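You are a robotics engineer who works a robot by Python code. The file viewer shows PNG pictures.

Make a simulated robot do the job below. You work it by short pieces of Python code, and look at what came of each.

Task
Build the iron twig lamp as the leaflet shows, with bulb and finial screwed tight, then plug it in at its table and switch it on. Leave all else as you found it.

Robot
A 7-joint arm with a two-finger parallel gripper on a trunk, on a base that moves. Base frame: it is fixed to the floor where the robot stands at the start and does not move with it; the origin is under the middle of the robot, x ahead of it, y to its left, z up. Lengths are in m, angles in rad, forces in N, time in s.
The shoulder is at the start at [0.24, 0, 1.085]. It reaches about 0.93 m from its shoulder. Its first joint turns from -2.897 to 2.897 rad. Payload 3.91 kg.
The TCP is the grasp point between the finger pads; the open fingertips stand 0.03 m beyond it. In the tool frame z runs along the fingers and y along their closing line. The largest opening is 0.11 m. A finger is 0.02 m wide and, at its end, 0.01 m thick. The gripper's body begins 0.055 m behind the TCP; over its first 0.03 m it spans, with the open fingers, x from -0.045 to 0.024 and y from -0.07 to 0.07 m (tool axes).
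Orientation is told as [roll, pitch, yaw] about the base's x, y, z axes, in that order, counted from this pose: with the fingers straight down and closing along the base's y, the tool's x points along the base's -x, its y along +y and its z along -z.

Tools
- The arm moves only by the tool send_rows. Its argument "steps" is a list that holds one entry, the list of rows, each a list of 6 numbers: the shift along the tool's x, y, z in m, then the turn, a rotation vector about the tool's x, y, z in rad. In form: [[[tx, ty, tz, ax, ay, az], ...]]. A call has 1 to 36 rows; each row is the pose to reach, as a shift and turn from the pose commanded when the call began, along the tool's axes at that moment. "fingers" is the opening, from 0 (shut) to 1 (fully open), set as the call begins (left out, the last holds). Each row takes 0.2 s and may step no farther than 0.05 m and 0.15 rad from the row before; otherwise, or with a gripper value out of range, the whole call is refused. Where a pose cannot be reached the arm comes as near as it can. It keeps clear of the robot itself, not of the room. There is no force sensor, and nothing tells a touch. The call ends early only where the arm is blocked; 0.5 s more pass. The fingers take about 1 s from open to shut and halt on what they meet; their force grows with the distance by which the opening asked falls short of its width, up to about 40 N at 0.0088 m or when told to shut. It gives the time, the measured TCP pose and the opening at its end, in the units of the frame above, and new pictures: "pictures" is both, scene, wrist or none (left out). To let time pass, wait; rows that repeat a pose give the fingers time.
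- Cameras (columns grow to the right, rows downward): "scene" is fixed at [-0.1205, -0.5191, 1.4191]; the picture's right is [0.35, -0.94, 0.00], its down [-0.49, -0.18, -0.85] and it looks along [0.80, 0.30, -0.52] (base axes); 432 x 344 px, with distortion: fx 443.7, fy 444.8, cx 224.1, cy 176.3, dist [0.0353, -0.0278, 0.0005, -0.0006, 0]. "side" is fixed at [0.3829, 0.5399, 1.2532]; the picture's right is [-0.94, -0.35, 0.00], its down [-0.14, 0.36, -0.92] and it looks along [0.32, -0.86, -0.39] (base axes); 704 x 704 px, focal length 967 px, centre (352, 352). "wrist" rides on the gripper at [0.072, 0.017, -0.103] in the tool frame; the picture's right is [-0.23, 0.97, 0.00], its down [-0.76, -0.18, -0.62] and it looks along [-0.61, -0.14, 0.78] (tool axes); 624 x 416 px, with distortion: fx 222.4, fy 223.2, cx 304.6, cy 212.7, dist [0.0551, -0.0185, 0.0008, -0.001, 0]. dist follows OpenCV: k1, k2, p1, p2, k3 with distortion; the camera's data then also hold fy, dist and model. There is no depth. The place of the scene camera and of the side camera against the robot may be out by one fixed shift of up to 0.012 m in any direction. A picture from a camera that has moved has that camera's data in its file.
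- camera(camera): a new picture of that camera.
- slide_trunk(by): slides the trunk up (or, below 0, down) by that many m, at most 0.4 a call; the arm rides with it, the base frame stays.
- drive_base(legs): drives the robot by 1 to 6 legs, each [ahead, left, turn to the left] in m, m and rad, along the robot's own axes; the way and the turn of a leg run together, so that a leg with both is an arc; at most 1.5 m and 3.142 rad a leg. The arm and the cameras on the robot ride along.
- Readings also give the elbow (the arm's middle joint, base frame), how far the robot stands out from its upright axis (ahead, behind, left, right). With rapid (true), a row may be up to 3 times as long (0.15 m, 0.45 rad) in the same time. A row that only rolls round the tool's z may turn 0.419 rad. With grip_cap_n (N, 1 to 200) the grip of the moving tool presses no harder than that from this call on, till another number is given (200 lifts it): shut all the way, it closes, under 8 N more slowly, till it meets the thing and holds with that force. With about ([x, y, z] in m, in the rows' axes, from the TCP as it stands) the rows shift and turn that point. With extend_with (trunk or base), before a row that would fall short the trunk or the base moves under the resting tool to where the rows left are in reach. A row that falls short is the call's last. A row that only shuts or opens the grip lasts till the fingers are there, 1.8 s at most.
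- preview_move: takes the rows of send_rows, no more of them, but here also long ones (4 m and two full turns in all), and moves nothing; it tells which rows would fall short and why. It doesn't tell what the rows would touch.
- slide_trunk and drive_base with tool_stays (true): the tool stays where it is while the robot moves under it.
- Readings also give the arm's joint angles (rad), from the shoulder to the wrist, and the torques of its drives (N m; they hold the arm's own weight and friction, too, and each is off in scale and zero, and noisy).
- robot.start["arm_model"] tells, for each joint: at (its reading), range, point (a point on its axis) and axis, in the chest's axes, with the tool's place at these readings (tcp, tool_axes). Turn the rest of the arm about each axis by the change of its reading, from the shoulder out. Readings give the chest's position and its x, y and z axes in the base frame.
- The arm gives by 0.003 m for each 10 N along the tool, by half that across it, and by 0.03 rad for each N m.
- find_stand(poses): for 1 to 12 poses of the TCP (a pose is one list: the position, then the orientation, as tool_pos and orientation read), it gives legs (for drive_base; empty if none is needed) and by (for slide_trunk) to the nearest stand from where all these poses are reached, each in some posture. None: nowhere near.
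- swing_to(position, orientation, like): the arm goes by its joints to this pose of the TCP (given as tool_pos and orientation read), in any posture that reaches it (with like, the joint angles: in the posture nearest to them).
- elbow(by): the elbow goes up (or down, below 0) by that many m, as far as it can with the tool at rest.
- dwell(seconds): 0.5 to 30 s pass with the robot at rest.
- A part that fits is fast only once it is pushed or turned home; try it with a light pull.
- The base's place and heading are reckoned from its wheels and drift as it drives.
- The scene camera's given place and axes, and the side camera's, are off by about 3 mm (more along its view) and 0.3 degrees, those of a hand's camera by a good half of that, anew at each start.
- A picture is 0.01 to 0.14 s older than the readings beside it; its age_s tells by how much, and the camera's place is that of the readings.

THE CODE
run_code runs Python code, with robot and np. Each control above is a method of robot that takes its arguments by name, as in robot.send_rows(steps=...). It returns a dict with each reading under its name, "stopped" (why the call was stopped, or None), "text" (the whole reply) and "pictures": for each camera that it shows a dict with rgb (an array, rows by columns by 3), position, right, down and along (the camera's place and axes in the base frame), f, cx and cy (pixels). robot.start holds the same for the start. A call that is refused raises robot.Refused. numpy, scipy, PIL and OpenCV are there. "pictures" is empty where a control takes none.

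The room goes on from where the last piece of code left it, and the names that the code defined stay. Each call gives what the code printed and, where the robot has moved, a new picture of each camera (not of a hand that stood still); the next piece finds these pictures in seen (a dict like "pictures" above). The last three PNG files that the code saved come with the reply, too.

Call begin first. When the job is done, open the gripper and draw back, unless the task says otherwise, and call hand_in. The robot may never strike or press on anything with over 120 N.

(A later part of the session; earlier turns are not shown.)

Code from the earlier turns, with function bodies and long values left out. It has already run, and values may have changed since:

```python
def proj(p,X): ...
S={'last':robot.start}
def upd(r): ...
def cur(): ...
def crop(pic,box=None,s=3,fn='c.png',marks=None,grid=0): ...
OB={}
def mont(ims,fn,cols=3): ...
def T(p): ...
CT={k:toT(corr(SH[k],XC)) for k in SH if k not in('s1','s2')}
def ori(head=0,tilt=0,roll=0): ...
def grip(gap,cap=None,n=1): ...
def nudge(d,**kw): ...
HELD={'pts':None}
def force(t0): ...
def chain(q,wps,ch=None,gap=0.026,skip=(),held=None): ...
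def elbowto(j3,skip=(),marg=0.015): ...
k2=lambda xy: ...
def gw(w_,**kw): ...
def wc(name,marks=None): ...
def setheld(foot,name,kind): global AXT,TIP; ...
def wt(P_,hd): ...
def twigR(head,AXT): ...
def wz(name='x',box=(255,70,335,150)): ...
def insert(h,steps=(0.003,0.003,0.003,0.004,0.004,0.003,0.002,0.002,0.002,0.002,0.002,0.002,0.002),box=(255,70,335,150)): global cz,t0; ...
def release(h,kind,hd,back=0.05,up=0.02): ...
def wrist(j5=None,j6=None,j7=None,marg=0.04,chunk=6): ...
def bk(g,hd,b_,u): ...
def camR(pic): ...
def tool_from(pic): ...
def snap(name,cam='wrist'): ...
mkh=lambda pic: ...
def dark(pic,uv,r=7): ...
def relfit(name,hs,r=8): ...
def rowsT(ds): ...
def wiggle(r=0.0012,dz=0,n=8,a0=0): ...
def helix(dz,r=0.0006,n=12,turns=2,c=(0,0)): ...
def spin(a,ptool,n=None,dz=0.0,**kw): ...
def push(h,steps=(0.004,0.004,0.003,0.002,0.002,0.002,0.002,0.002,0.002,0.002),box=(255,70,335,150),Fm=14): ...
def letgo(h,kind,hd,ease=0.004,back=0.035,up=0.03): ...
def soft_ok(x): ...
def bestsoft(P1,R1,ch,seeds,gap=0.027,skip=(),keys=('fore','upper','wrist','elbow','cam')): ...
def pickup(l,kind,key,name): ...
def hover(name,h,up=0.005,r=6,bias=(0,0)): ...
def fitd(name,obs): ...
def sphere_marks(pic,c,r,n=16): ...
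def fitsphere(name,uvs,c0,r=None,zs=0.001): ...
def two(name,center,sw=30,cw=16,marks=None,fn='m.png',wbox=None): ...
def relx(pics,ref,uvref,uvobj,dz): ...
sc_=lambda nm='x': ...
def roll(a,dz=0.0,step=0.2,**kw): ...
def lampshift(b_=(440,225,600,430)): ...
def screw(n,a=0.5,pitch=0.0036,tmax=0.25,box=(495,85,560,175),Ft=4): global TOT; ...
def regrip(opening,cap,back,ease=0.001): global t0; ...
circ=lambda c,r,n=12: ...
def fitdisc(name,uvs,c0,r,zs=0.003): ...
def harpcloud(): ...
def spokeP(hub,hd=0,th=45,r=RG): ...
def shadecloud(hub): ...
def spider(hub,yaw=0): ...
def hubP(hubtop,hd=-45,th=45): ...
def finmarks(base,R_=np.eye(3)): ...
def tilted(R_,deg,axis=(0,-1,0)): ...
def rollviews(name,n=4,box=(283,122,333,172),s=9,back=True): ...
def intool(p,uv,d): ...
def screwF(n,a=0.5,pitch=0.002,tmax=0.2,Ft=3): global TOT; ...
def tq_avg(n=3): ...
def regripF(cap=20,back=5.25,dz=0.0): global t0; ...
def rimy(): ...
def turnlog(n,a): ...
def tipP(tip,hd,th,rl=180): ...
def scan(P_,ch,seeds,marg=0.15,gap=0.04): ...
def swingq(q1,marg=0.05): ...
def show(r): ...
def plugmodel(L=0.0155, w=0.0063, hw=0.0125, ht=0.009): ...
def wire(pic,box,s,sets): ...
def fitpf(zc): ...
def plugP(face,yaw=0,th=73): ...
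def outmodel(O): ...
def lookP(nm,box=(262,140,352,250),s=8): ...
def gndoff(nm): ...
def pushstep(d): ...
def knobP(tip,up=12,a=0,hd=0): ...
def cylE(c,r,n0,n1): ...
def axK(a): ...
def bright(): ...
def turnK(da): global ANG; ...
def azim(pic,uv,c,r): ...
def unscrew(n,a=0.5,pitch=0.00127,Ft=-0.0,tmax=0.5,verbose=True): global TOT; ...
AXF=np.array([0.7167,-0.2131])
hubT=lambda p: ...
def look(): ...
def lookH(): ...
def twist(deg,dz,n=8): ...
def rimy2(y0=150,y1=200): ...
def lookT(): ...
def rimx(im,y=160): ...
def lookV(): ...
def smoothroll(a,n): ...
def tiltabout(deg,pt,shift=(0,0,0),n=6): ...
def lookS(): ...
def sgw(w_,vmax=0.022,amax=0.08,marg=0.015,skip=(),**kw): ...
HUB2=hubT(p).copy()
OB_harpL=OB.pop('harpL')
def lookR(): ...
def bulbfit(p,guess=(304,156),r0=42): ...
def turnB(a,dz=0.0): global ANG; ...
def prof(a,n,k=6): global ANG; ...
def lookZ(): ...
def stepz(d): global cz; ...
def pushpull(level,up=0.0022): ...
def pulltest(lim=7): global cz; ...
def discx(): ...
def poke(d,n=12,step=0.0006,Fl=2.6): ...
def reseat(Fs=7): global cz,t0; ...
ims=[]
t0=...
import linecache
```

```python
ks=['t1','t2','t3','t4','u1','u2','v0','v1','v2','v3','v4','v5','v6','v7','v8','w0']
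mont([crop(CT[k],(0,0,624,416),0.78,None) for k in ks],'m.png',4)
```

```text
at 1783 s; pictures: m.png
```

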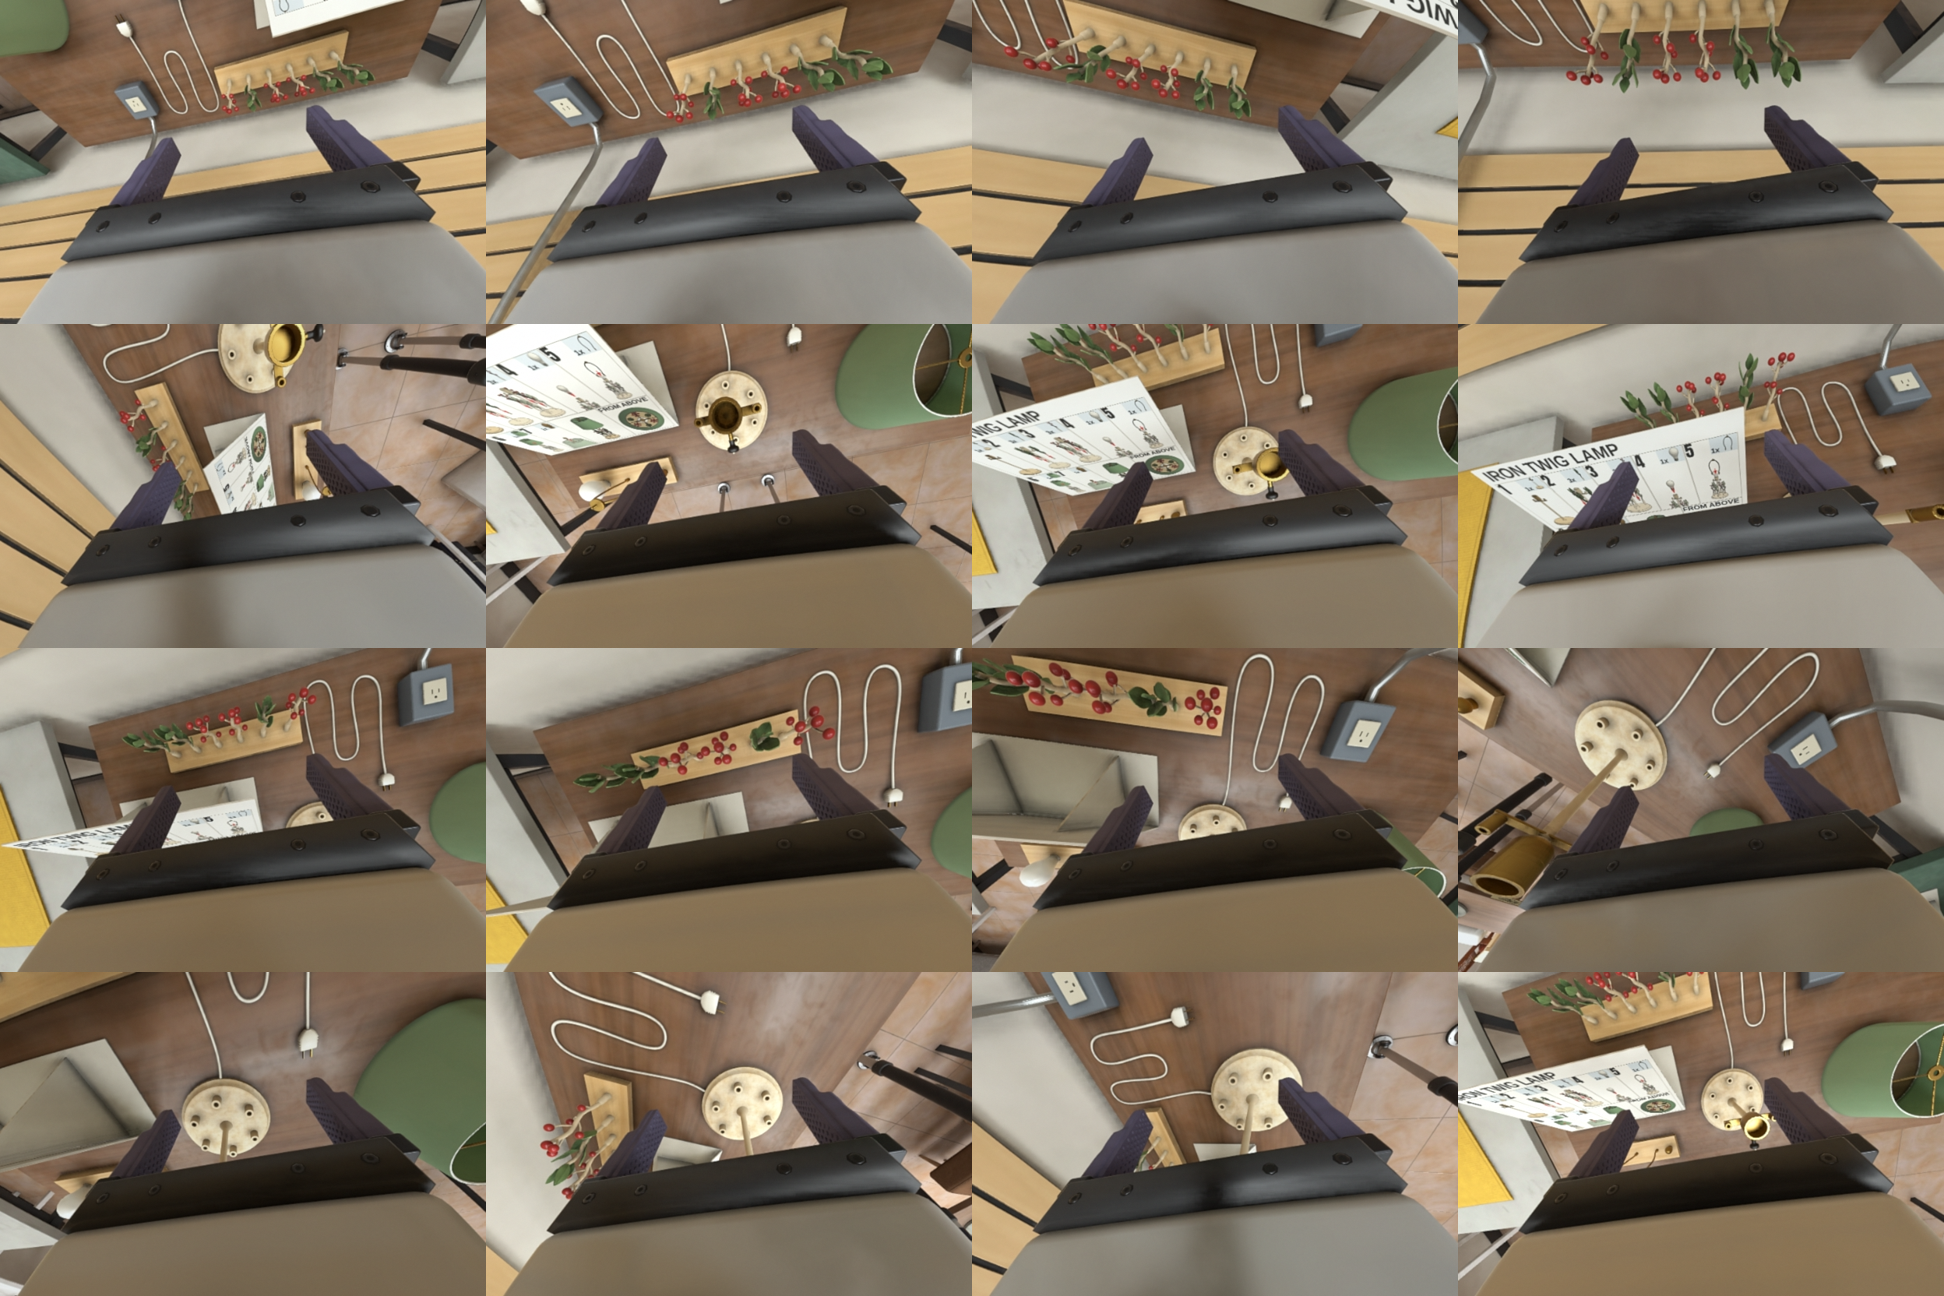

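```python
s_=snap('x3','scene');a=snap('x','side')
crop(s_,(0,0,432,344),3,'a.png');crop(a,(0,0,704,704),1.6,'b.png')
crop(CT['u2'],(0,0,280,190),6,'c.png');
```

```text
at 1783 s; pictures: a.png, b.png, c.png
```

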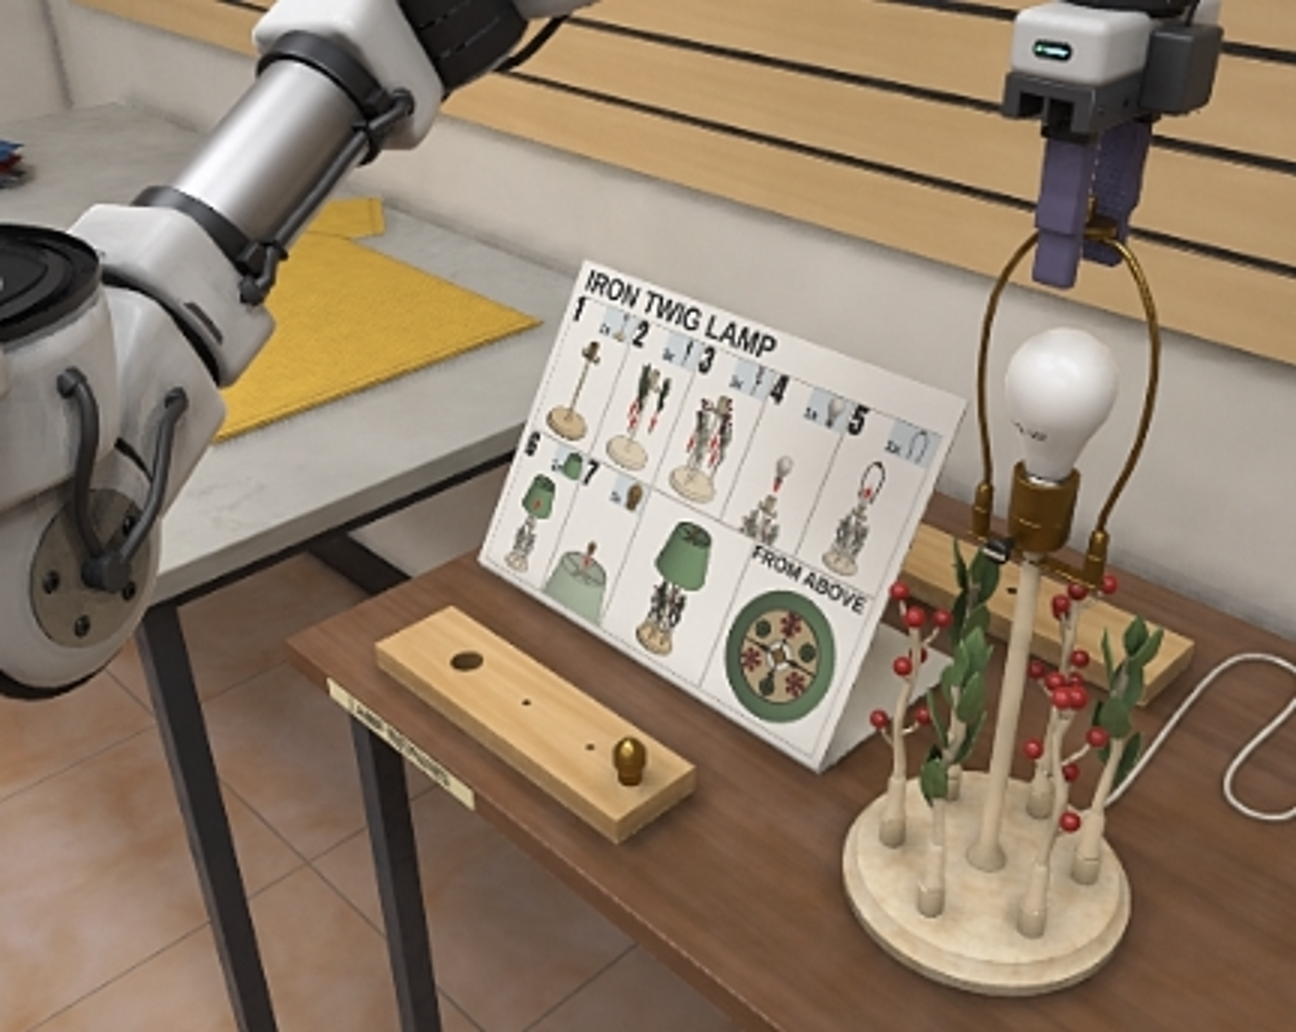

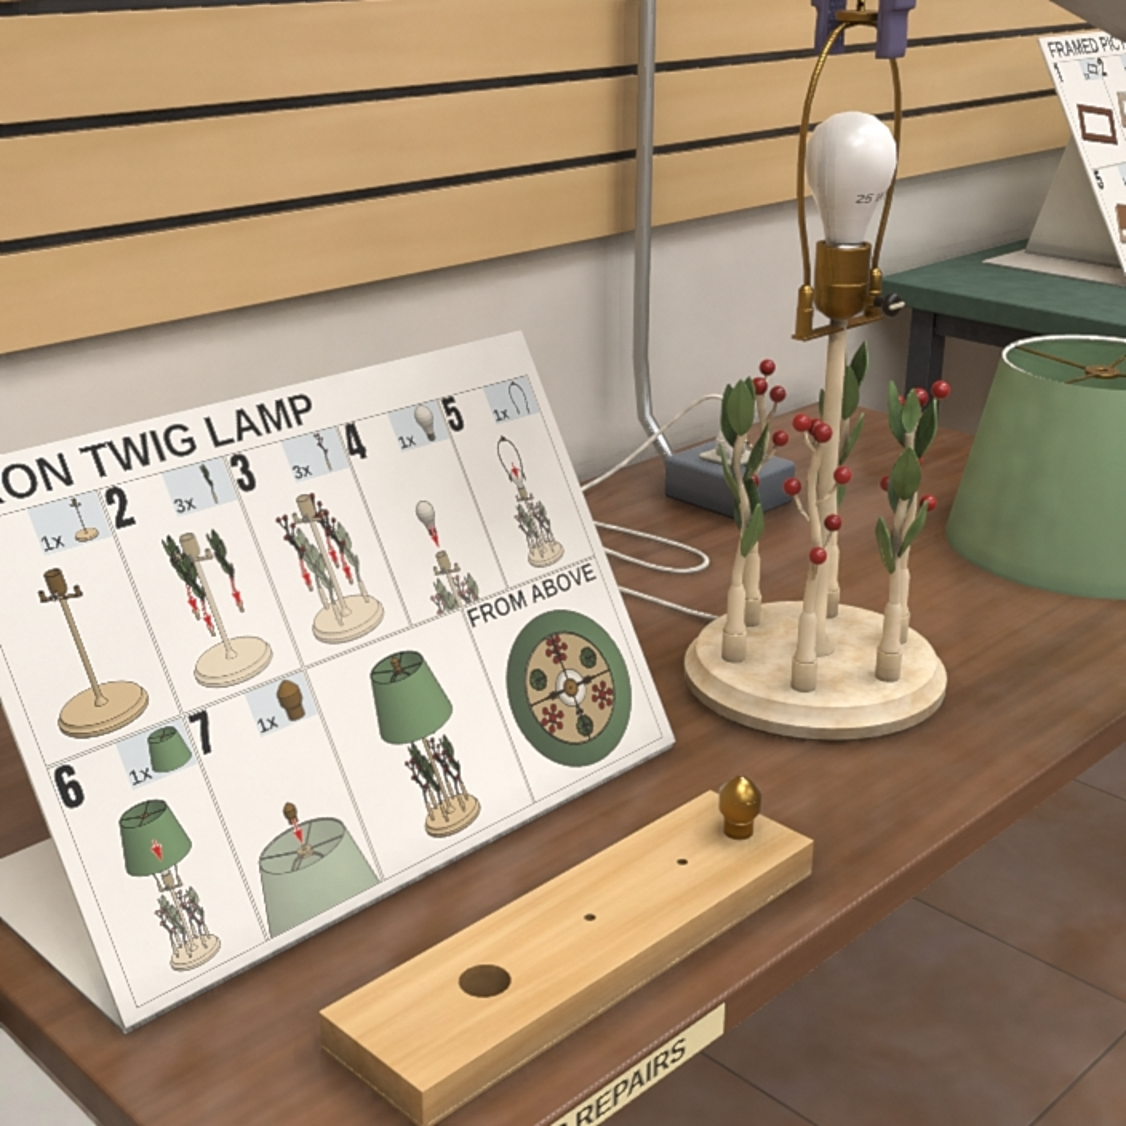

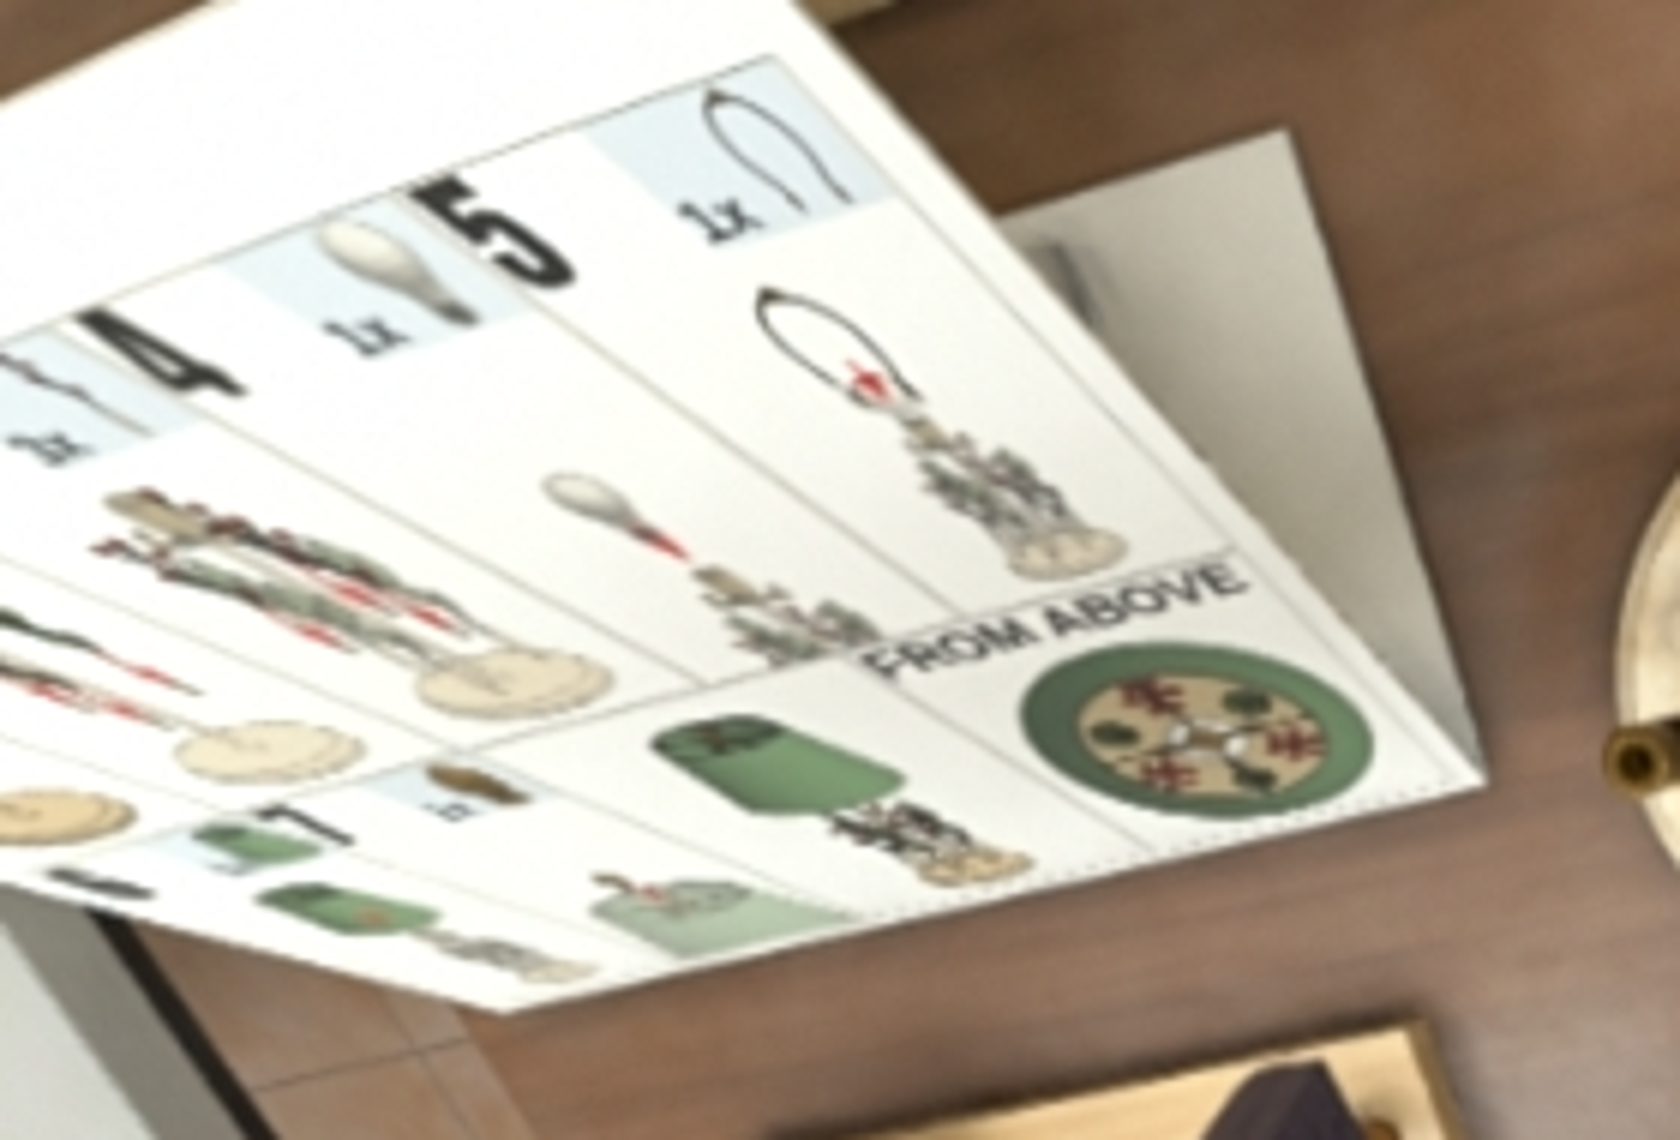

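```python
ks=['o4','pg7','in0','in1','in2','in3','in4','in5','sv2']
mont([crop(CT[k],(200,80,420,260),2.9,None) for k in ks],'m.png',3)
crop(CT['x'],(400,230,520,335),12,'a.png')
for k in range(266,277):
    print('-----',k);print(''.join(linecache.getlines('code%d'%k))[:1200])
```

```text
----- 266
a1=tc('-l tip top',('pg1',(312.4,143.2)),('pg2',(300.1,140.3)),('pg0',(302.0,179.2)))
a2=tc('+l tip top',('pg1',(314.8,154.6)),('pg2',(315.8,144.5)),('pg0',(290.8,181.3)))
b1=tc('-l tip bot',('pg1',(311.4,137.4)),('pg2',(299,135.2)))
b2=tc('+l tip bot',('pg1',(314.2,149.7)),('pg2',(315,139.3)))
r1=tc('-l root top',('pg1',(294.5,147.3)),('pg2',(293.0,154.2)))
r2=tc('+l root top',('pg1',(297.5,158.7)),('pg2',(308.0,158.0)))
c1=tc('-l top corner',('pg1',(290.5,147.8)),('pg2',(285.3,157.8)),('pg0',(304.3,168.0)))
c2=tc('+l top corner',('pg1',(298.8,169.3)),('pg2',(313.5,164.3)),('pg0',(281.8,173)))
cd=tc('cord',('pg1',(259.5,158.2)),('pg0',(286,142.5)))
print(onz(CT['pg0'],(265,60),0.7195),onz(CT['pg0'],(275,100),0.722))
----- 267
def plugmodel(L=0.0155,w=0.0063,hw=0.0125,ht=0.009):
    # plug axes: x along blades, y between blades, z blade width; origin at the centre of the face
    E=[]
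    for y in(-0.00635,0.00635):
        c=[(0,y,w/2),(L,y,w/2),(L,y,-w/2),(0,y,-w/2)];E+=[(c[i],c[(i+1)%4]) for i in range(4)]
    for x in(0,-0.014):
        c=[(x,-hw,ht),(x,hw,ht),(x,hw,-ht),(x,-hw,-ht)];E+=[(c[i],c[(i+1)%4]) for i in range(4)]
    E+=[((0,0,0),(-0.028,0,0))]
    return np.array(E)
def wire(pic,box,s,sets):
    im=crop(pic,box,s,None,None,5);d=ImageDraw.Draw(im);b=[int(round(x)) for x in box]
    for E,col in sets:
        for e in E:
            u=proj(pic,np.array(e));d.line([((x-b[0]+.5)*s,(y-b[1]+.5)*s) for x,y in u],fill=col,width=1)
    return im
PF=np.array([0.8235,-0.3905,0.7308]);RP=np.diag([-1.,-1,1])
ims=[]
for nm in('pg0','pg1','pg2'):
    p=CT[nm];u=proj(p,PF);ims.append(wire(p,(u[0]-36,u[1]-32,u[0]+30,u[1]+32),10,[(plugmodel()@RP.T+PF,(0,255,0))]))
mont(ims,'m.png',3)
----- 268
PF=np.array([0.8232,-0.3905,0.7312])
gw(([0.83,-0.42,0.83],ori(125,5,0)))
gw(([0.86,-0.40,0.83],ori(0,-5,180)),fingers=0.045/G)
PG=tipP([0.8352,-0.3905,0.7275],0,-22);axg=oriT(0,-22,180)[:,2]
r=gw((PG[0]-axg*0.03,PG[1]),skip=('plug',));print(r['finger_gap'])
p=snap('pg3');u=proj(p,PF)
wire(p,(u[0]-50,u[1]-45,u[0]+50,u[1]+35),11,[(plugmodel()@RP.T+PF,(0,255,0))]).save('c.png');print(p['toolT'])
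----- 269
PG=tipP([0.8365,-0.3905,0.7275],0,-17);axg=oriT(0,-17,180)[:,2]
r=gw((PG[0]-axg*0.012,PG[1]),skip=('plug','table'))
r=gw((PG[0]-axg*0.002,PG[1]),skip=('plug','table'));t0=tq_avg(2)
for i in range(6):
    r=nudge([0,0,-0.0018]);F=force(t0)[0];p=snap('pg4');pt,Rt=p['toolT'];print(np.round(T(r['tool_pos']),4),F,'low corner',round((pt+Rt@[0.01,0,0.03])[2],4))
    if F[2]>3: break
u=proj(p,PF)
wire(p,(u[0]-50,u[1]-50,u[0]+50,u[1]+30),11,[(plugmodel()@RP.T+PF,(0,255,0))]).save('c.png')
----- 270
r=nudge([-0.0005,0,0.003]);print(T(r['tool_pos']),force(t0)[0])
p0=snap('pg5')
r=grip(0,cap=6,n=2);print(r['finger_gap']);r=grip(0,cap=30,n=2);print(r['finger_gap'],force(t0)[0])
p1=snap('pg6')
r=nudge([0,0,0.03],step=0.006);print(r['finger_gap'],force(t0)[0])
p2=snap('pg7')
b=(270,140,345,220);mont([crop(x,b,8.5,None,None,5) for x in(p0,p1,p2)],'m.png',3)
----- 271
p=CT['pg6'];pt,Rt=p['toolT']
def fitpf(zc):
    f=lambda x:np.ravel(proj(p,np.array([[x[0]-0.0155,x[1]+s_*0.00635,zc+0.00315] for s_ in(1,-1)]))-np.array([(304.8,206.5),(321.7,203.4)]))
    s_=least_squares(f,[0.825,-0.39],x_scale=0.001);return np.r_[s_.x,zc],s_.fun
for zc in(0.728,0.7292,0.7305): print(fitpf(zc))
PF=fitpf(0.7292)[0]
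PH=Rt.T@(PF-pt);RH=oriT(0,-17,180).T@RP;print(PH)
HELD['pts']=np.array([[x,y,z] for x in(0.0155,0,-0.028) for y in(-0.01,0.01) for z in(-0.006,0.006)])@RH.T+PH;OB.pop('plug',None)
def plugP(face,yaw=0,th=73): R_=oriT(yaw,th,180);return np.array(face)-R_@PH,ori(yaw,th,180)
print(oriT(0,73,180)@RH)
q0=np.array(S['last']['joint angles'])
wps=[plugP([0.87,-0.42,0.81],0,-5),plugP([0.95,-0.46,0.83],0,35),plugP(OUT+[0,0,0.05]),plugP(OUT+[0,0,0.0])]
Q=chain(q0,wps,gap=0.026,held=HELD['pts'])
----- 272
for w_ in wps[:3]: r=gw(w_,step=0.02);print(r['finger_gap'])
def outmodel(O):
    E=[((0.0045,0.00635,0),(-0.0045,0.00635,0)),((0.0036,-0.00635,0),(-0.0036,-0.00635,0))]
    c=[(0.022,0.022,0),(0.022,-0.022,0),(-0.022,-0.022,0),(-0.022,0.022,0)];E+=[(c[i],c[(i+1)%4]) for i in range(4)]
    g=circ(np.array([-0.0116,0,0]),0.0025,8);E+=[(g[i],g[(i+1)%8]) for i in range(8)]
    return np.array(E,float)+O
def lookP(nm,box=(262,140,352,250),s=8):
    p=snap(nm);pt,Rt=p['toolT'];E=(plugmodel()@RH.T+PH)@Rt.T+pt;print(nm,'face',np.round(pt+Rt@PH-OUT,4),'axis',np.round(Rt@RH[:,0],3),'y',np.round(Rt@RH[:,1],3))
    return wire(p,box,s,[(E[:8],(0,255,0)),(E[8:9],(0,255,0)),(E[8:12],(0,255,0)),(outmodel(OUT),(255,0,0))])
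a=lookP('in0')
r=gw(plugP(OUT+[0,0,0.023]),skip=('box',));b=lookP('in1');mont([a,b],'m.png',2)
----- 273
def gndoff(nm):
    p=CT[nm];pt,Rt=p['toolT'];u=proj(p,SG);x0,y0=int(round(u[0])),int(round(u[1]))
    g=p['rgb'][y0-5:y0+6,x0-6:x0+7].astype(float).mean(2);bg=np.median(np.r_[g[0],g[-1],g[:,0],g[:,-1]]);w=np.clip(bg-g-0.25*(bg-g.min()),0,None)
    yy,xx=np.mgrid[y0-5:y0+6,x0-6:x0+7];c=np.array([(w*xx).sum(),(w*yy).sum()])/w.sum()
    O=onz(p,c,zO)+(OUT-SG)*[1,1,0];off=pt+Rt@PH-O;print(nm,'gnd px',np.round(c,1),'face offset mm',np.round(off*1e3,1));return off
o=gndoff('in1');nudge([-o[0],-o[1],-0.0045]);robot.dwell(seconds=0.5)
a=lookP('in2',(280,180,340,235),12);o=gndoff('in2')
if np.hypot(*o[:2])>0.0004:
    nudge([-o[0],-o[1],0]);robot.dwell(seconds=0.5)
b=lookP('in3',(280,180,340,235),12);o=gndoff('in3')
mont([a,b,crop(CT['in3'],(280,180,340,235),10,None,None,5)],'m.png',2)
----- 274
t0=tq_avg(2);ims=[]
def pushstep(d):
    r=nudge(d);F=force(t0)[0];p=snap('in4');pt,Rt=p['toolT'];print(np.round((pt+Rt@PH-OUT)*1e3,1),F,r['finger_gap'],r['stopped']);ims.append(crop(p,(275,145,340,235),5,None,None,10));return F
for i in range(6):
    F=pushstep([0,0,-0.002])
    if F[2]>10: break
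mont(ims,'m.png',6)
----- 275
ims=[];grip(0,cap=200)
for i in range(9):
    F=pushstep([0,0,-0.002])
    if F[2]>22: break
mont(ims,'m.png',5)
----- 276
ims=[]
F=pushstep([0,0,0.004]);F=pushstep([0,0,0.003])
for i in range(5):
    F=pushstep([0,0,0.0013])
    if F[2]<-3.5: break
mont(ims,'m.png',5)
at 1783 s; pictures: m.png, a.png
```

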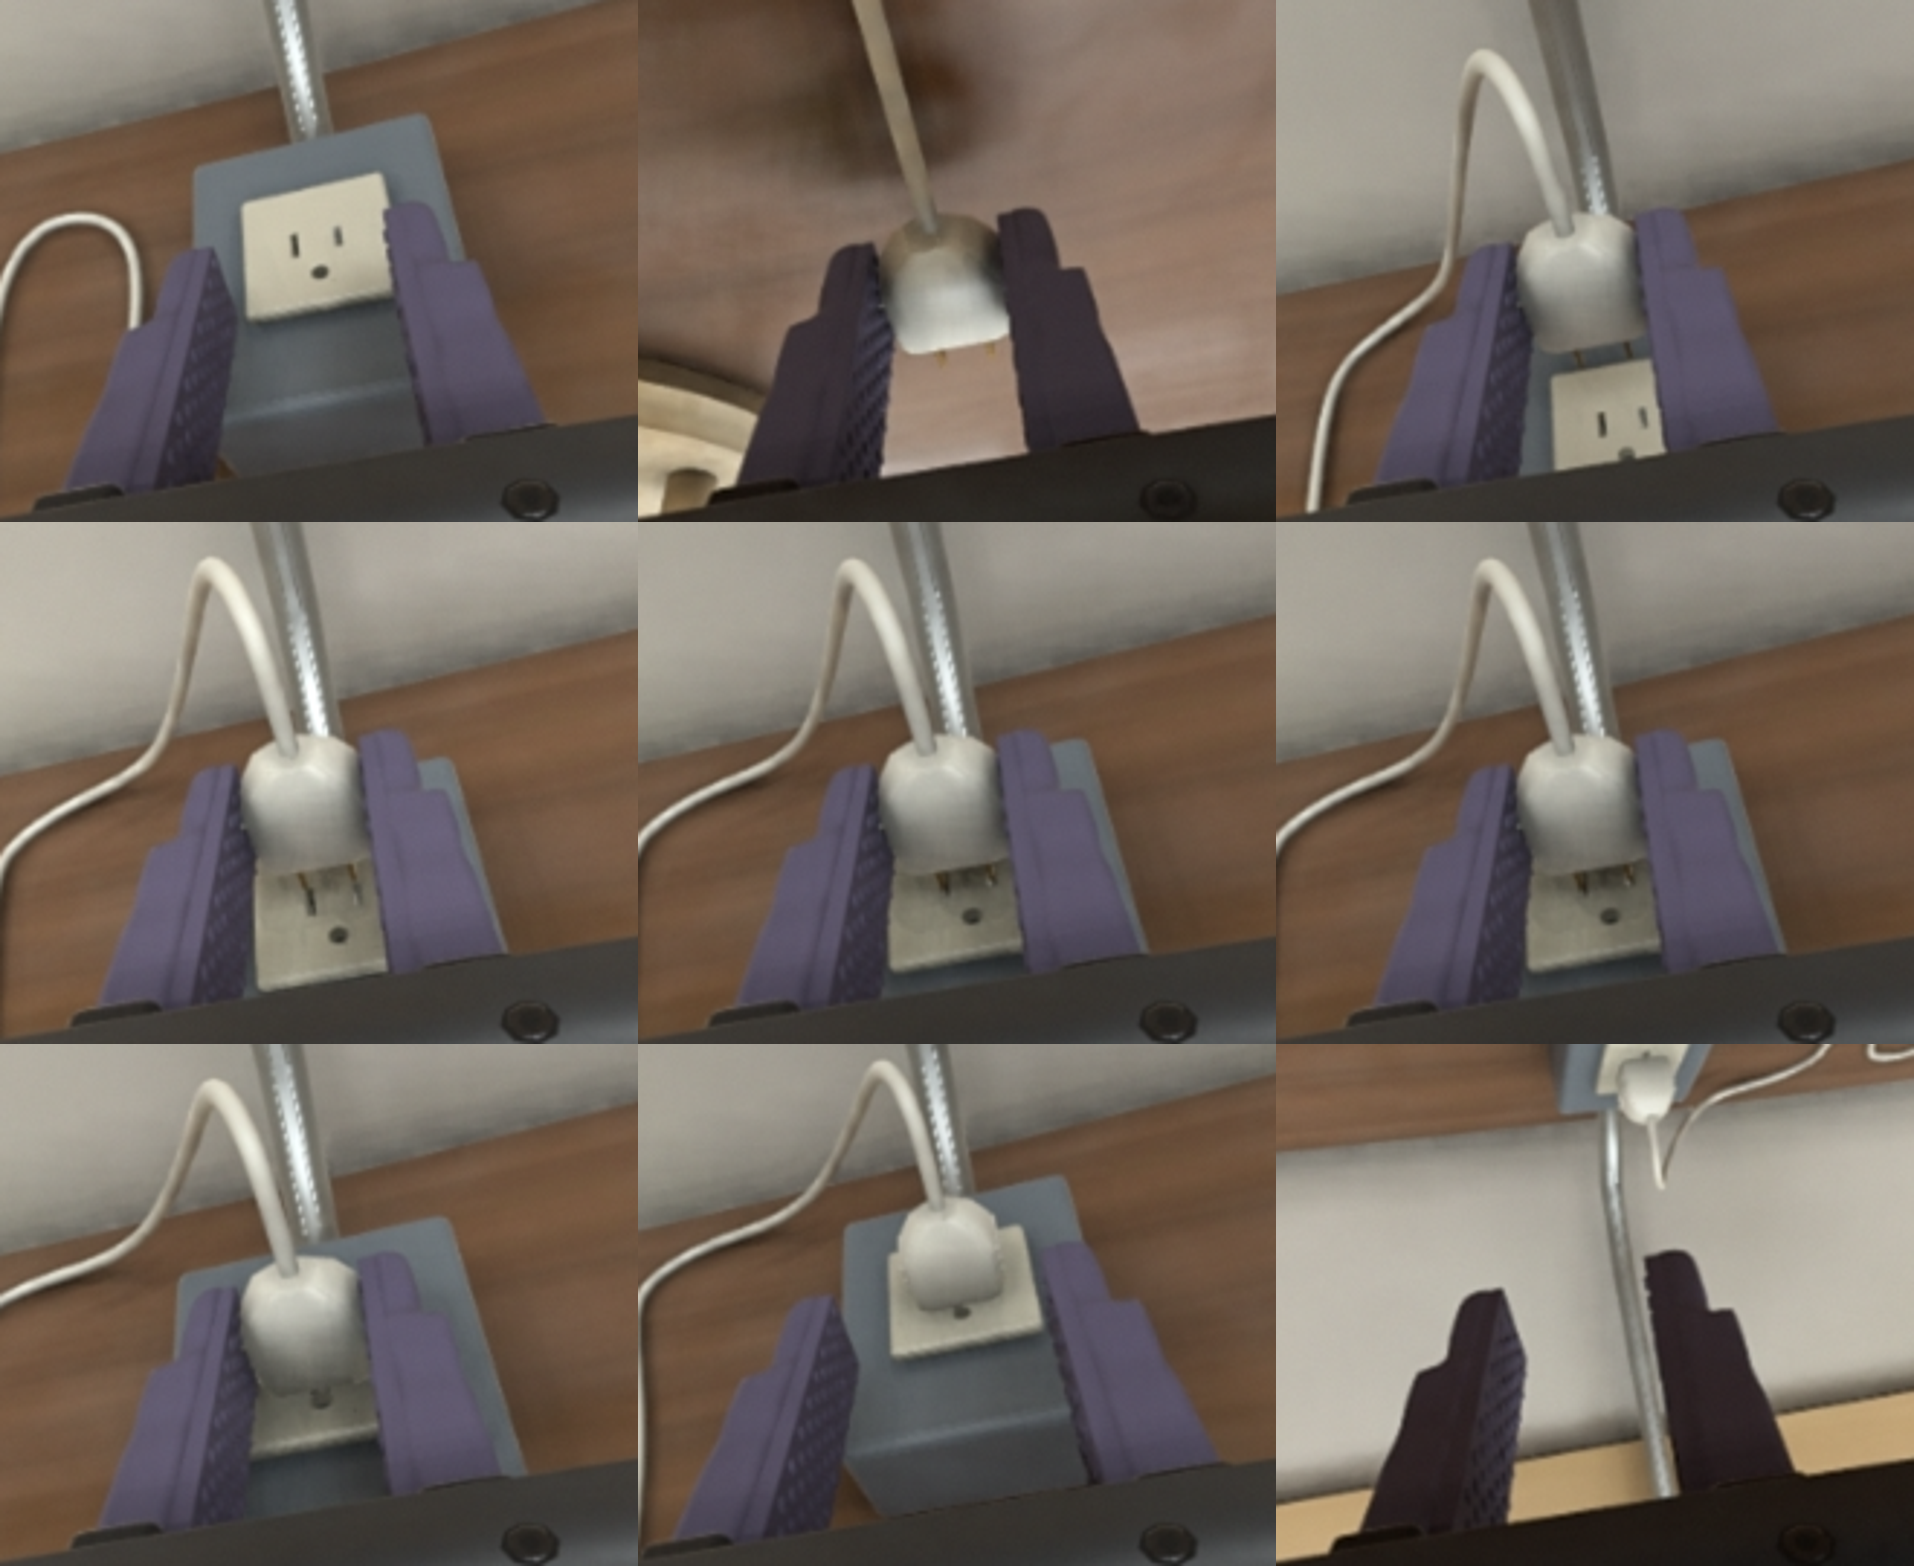

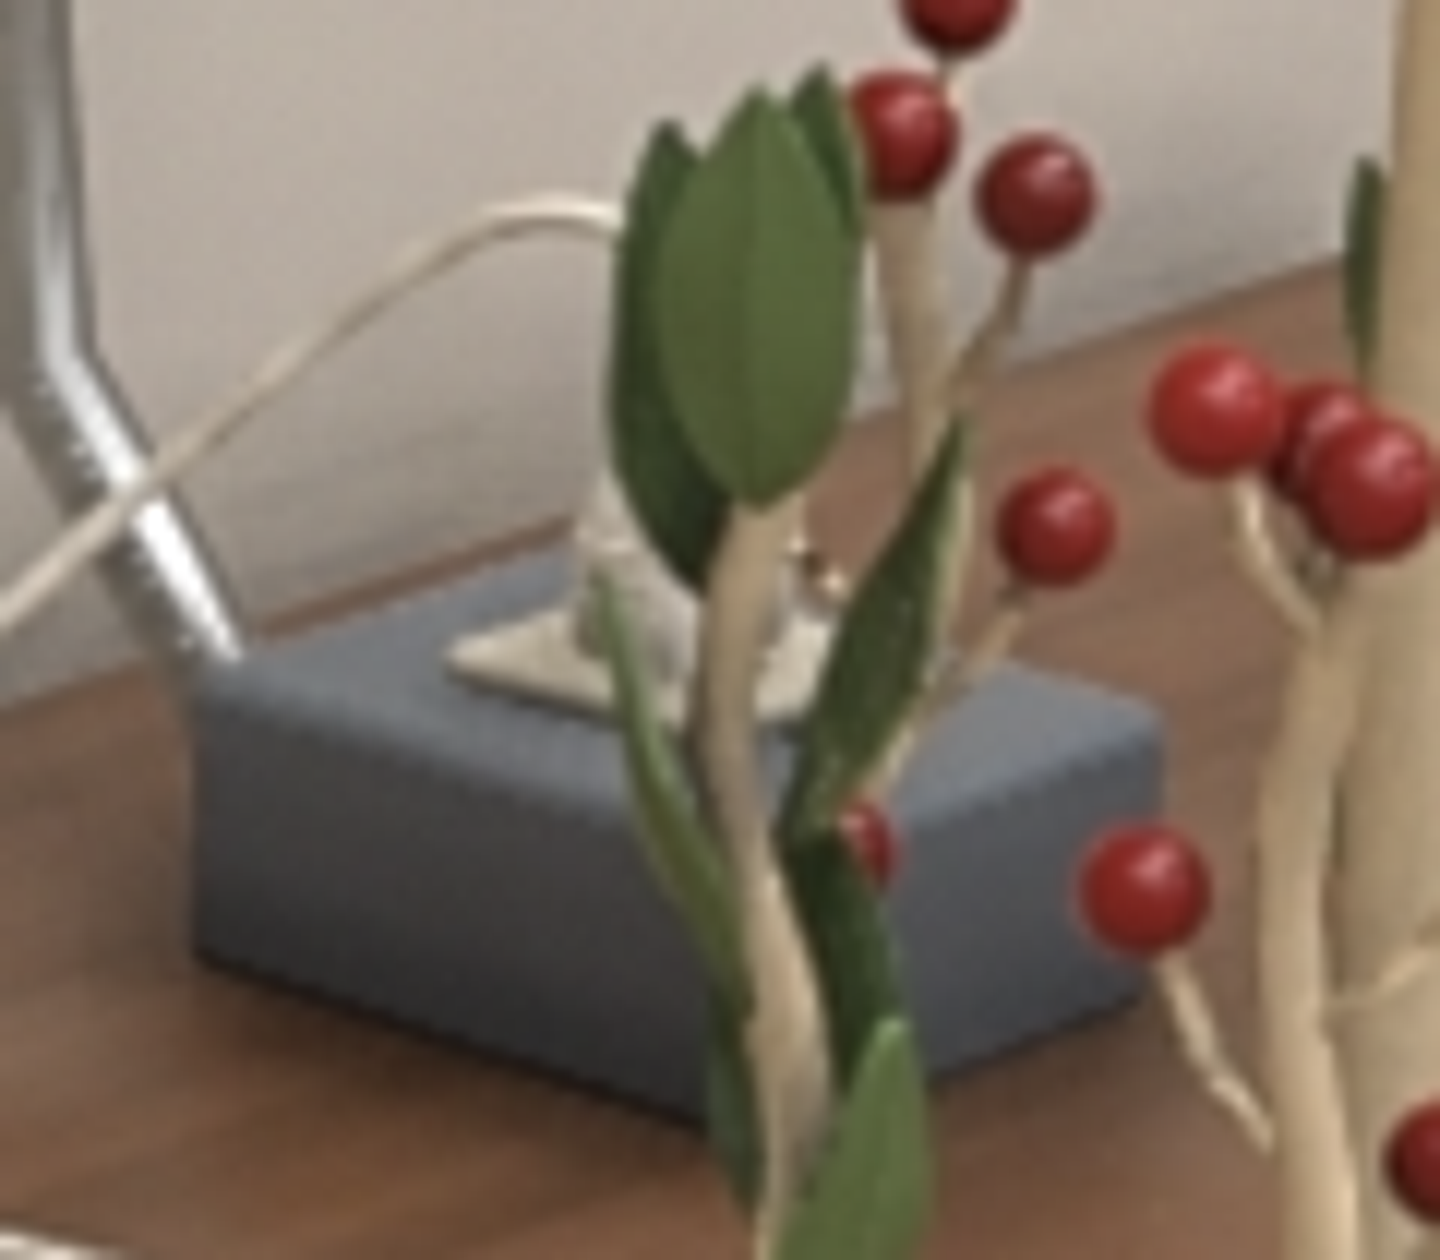

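```python
ims=[]
print(reseat())
mont(ims,'m.png',3)
```

```text
grip 0.0294 [1.6 0.1 0.5]
is fast [-1.9  0.4 -8.9]
False
Traceback (most recent call last):
  File "code402", line 3, in <module>
    mont(ims,'m.png',3)
    ~~~~^^^^^^^^^^^^^^^
  File "code18", line 15, in mont
    w=max(i.width for i in ims);h=max(i.height for i in ims);rows=(len(ims)+cols-1)//cols
ValueError: max() iterable argument is empty
at 1788 s; pictures: scene, wrist, side
```

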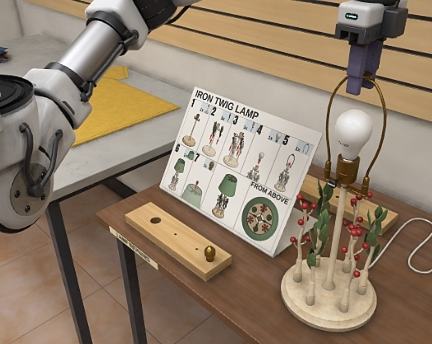

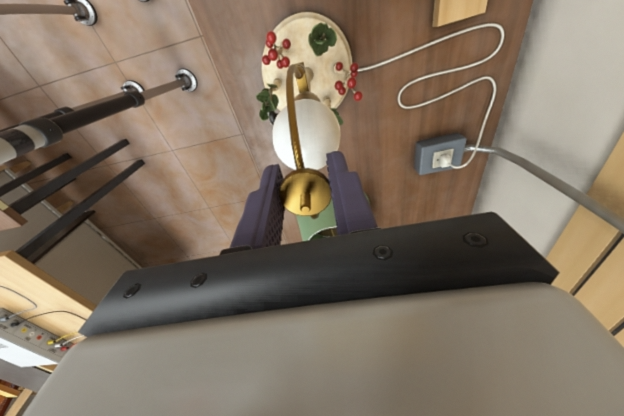

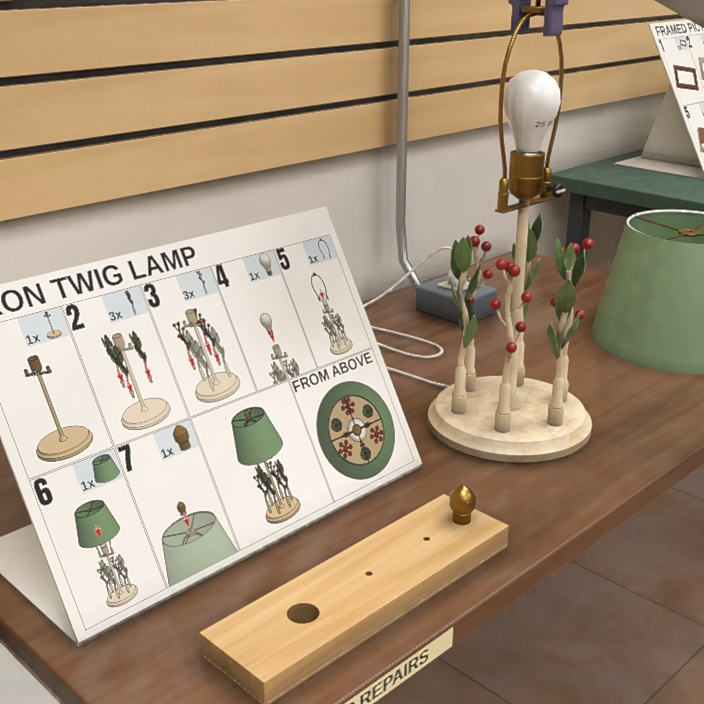

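```python
print(force(t0)[0],T(cur()[0]))
r=grip(0.04,n=3);print(r['finger_gap'])
r=nudge([0,0,0.042],step=0.008);print(T(r['tool_pos']))
OB['harpL']=OB_harpL;HELD['pts']=None
a=snap('hfin_s','side');s_=snap('hfin_c','scene');p=snap('hfin_w')
mont([crop(a,(485,0,585,220),4,None,None,10),crop(s_,(315,55,395,205),6,None,None,10),crop(p,(255,100,355,200),8,None,None,10)],'m.png',3)
wps=[(np.r_[AXF,1.258],ori(20,0,180)),(np.r_[AXF,1.285],ori(-20,15,180)),hubP([0.70,-0.42,1.30],-35),hubP([0.70,-0.55,1.2],-40),hubP(HUB2+[0,0,0.06],-45)]
qs=chain(np.array(S['last']['joint angles']),wps,None,0.04,(),None)
```

```text
[-1.6  1.1 -1.5] [ 0.7173 -0.2126  1.1943]
0.0399
[ 0.7161 -0.2124  1.2369]
ok   [ 0.717 -0.213  1.258] [-0.37  2.02  1.24  1.28 -1.95 -1.99  1.72] elb [0.53 0.06 1.31] {'finger': (0.02, 'harpL')}
ok   [ 0.717 -0.213  1.285] [-0.45  2.    1.1   1.44 -1.79 -1.87  2.37] elb [0.52 0.08 1.3 ] {'finger': (0.034, 'harpL')}
ok   [ 0.688 -0.412  1.319] [-0.19  2.04  1.15  1.55 -1.45 -1.46  2.27] elb [ 0.54 -0.    1.31] {}
ok   [ 0.689 -0.541  1.219] [ 0.11  1.93  1.38  1.4  -1.29 -1.3   2.24] elb [ 0.55 -0.1   1.27] {}
ok   [ 0.701 -0.593  0.959] [ 0.2   1.58  1.67  1.39 -0.94 -0.98  2.1 ] elb [ 0.57 -0.13  1.14] {}
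at 1791 s; pictures: scene, wrist, side
```

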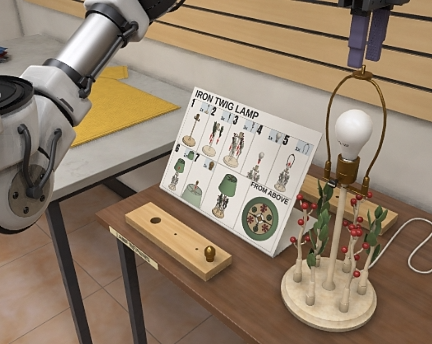

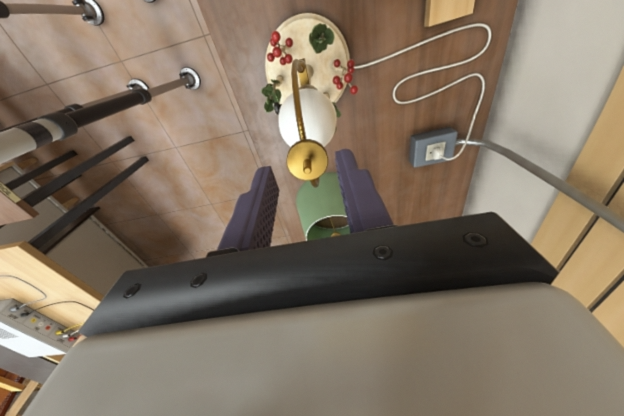

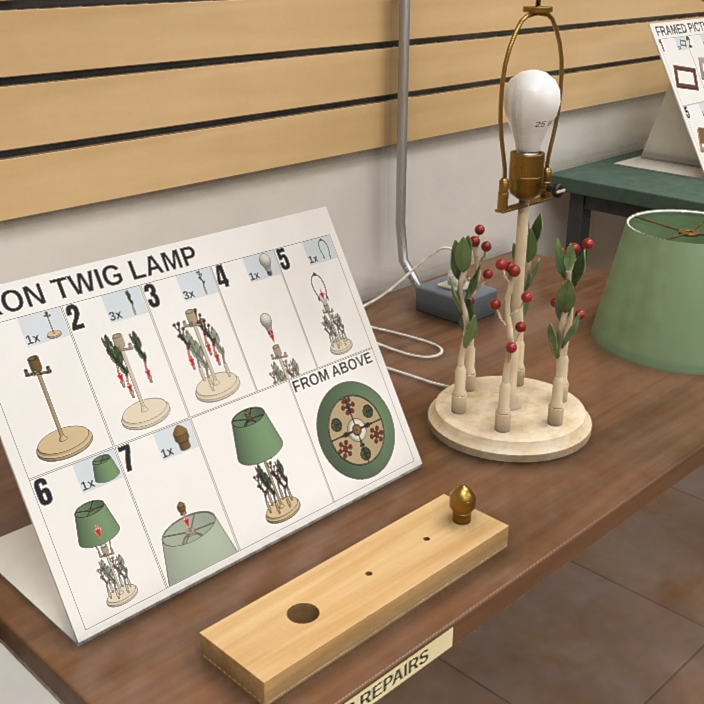

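```python
for w_ in wps: r=gw(w_,marg=0.012)
p=snap('sp_up2')
mont([crop(CT['sp_up'],(230,90,400,240),5.5,None,proj(CT['sp_up'],spider(HUB2,0.05)),10),crop(p,(230,90,400,240),5.5,None,proj(p,spider(HUB2,0.05)),10)],'m.png',2)
print(hubT(p),hubT(CT['sp_up']))
```

```text
[ 0.717 -0.211  1.258] [-0.351, 1.997, 1.206, 1.271, -1.904, -2.023, 1.721] {'finger': (0.032, 'harpL')}
[ 0.716 -0.214  1.285] [-0.438, 1.976, 1.07, 1.452, -1.751, -1.897, 2.351] {}
[ 0.688 -0.412  1.318] [-0.122, 1.929, 1.051, 1.548, -1.326, -1.581, 2.29] {}
[ 0.689 -0.542  1.22 ] [0.143, 1.824, 1.258, 1.396, -1.169, -1.401, 2.279] {}
[ 0.702 -0.591  0.96 ] [0.194, 1.44, 1.524, 1.382, -0.826, -1.073, 2.197] {}
[ 0.7118 -0.6025  0.9398] [ 0.7119 -0.6038  0.941 ]
at 1800 s; pictures: scene, wrist, side, m.png
```

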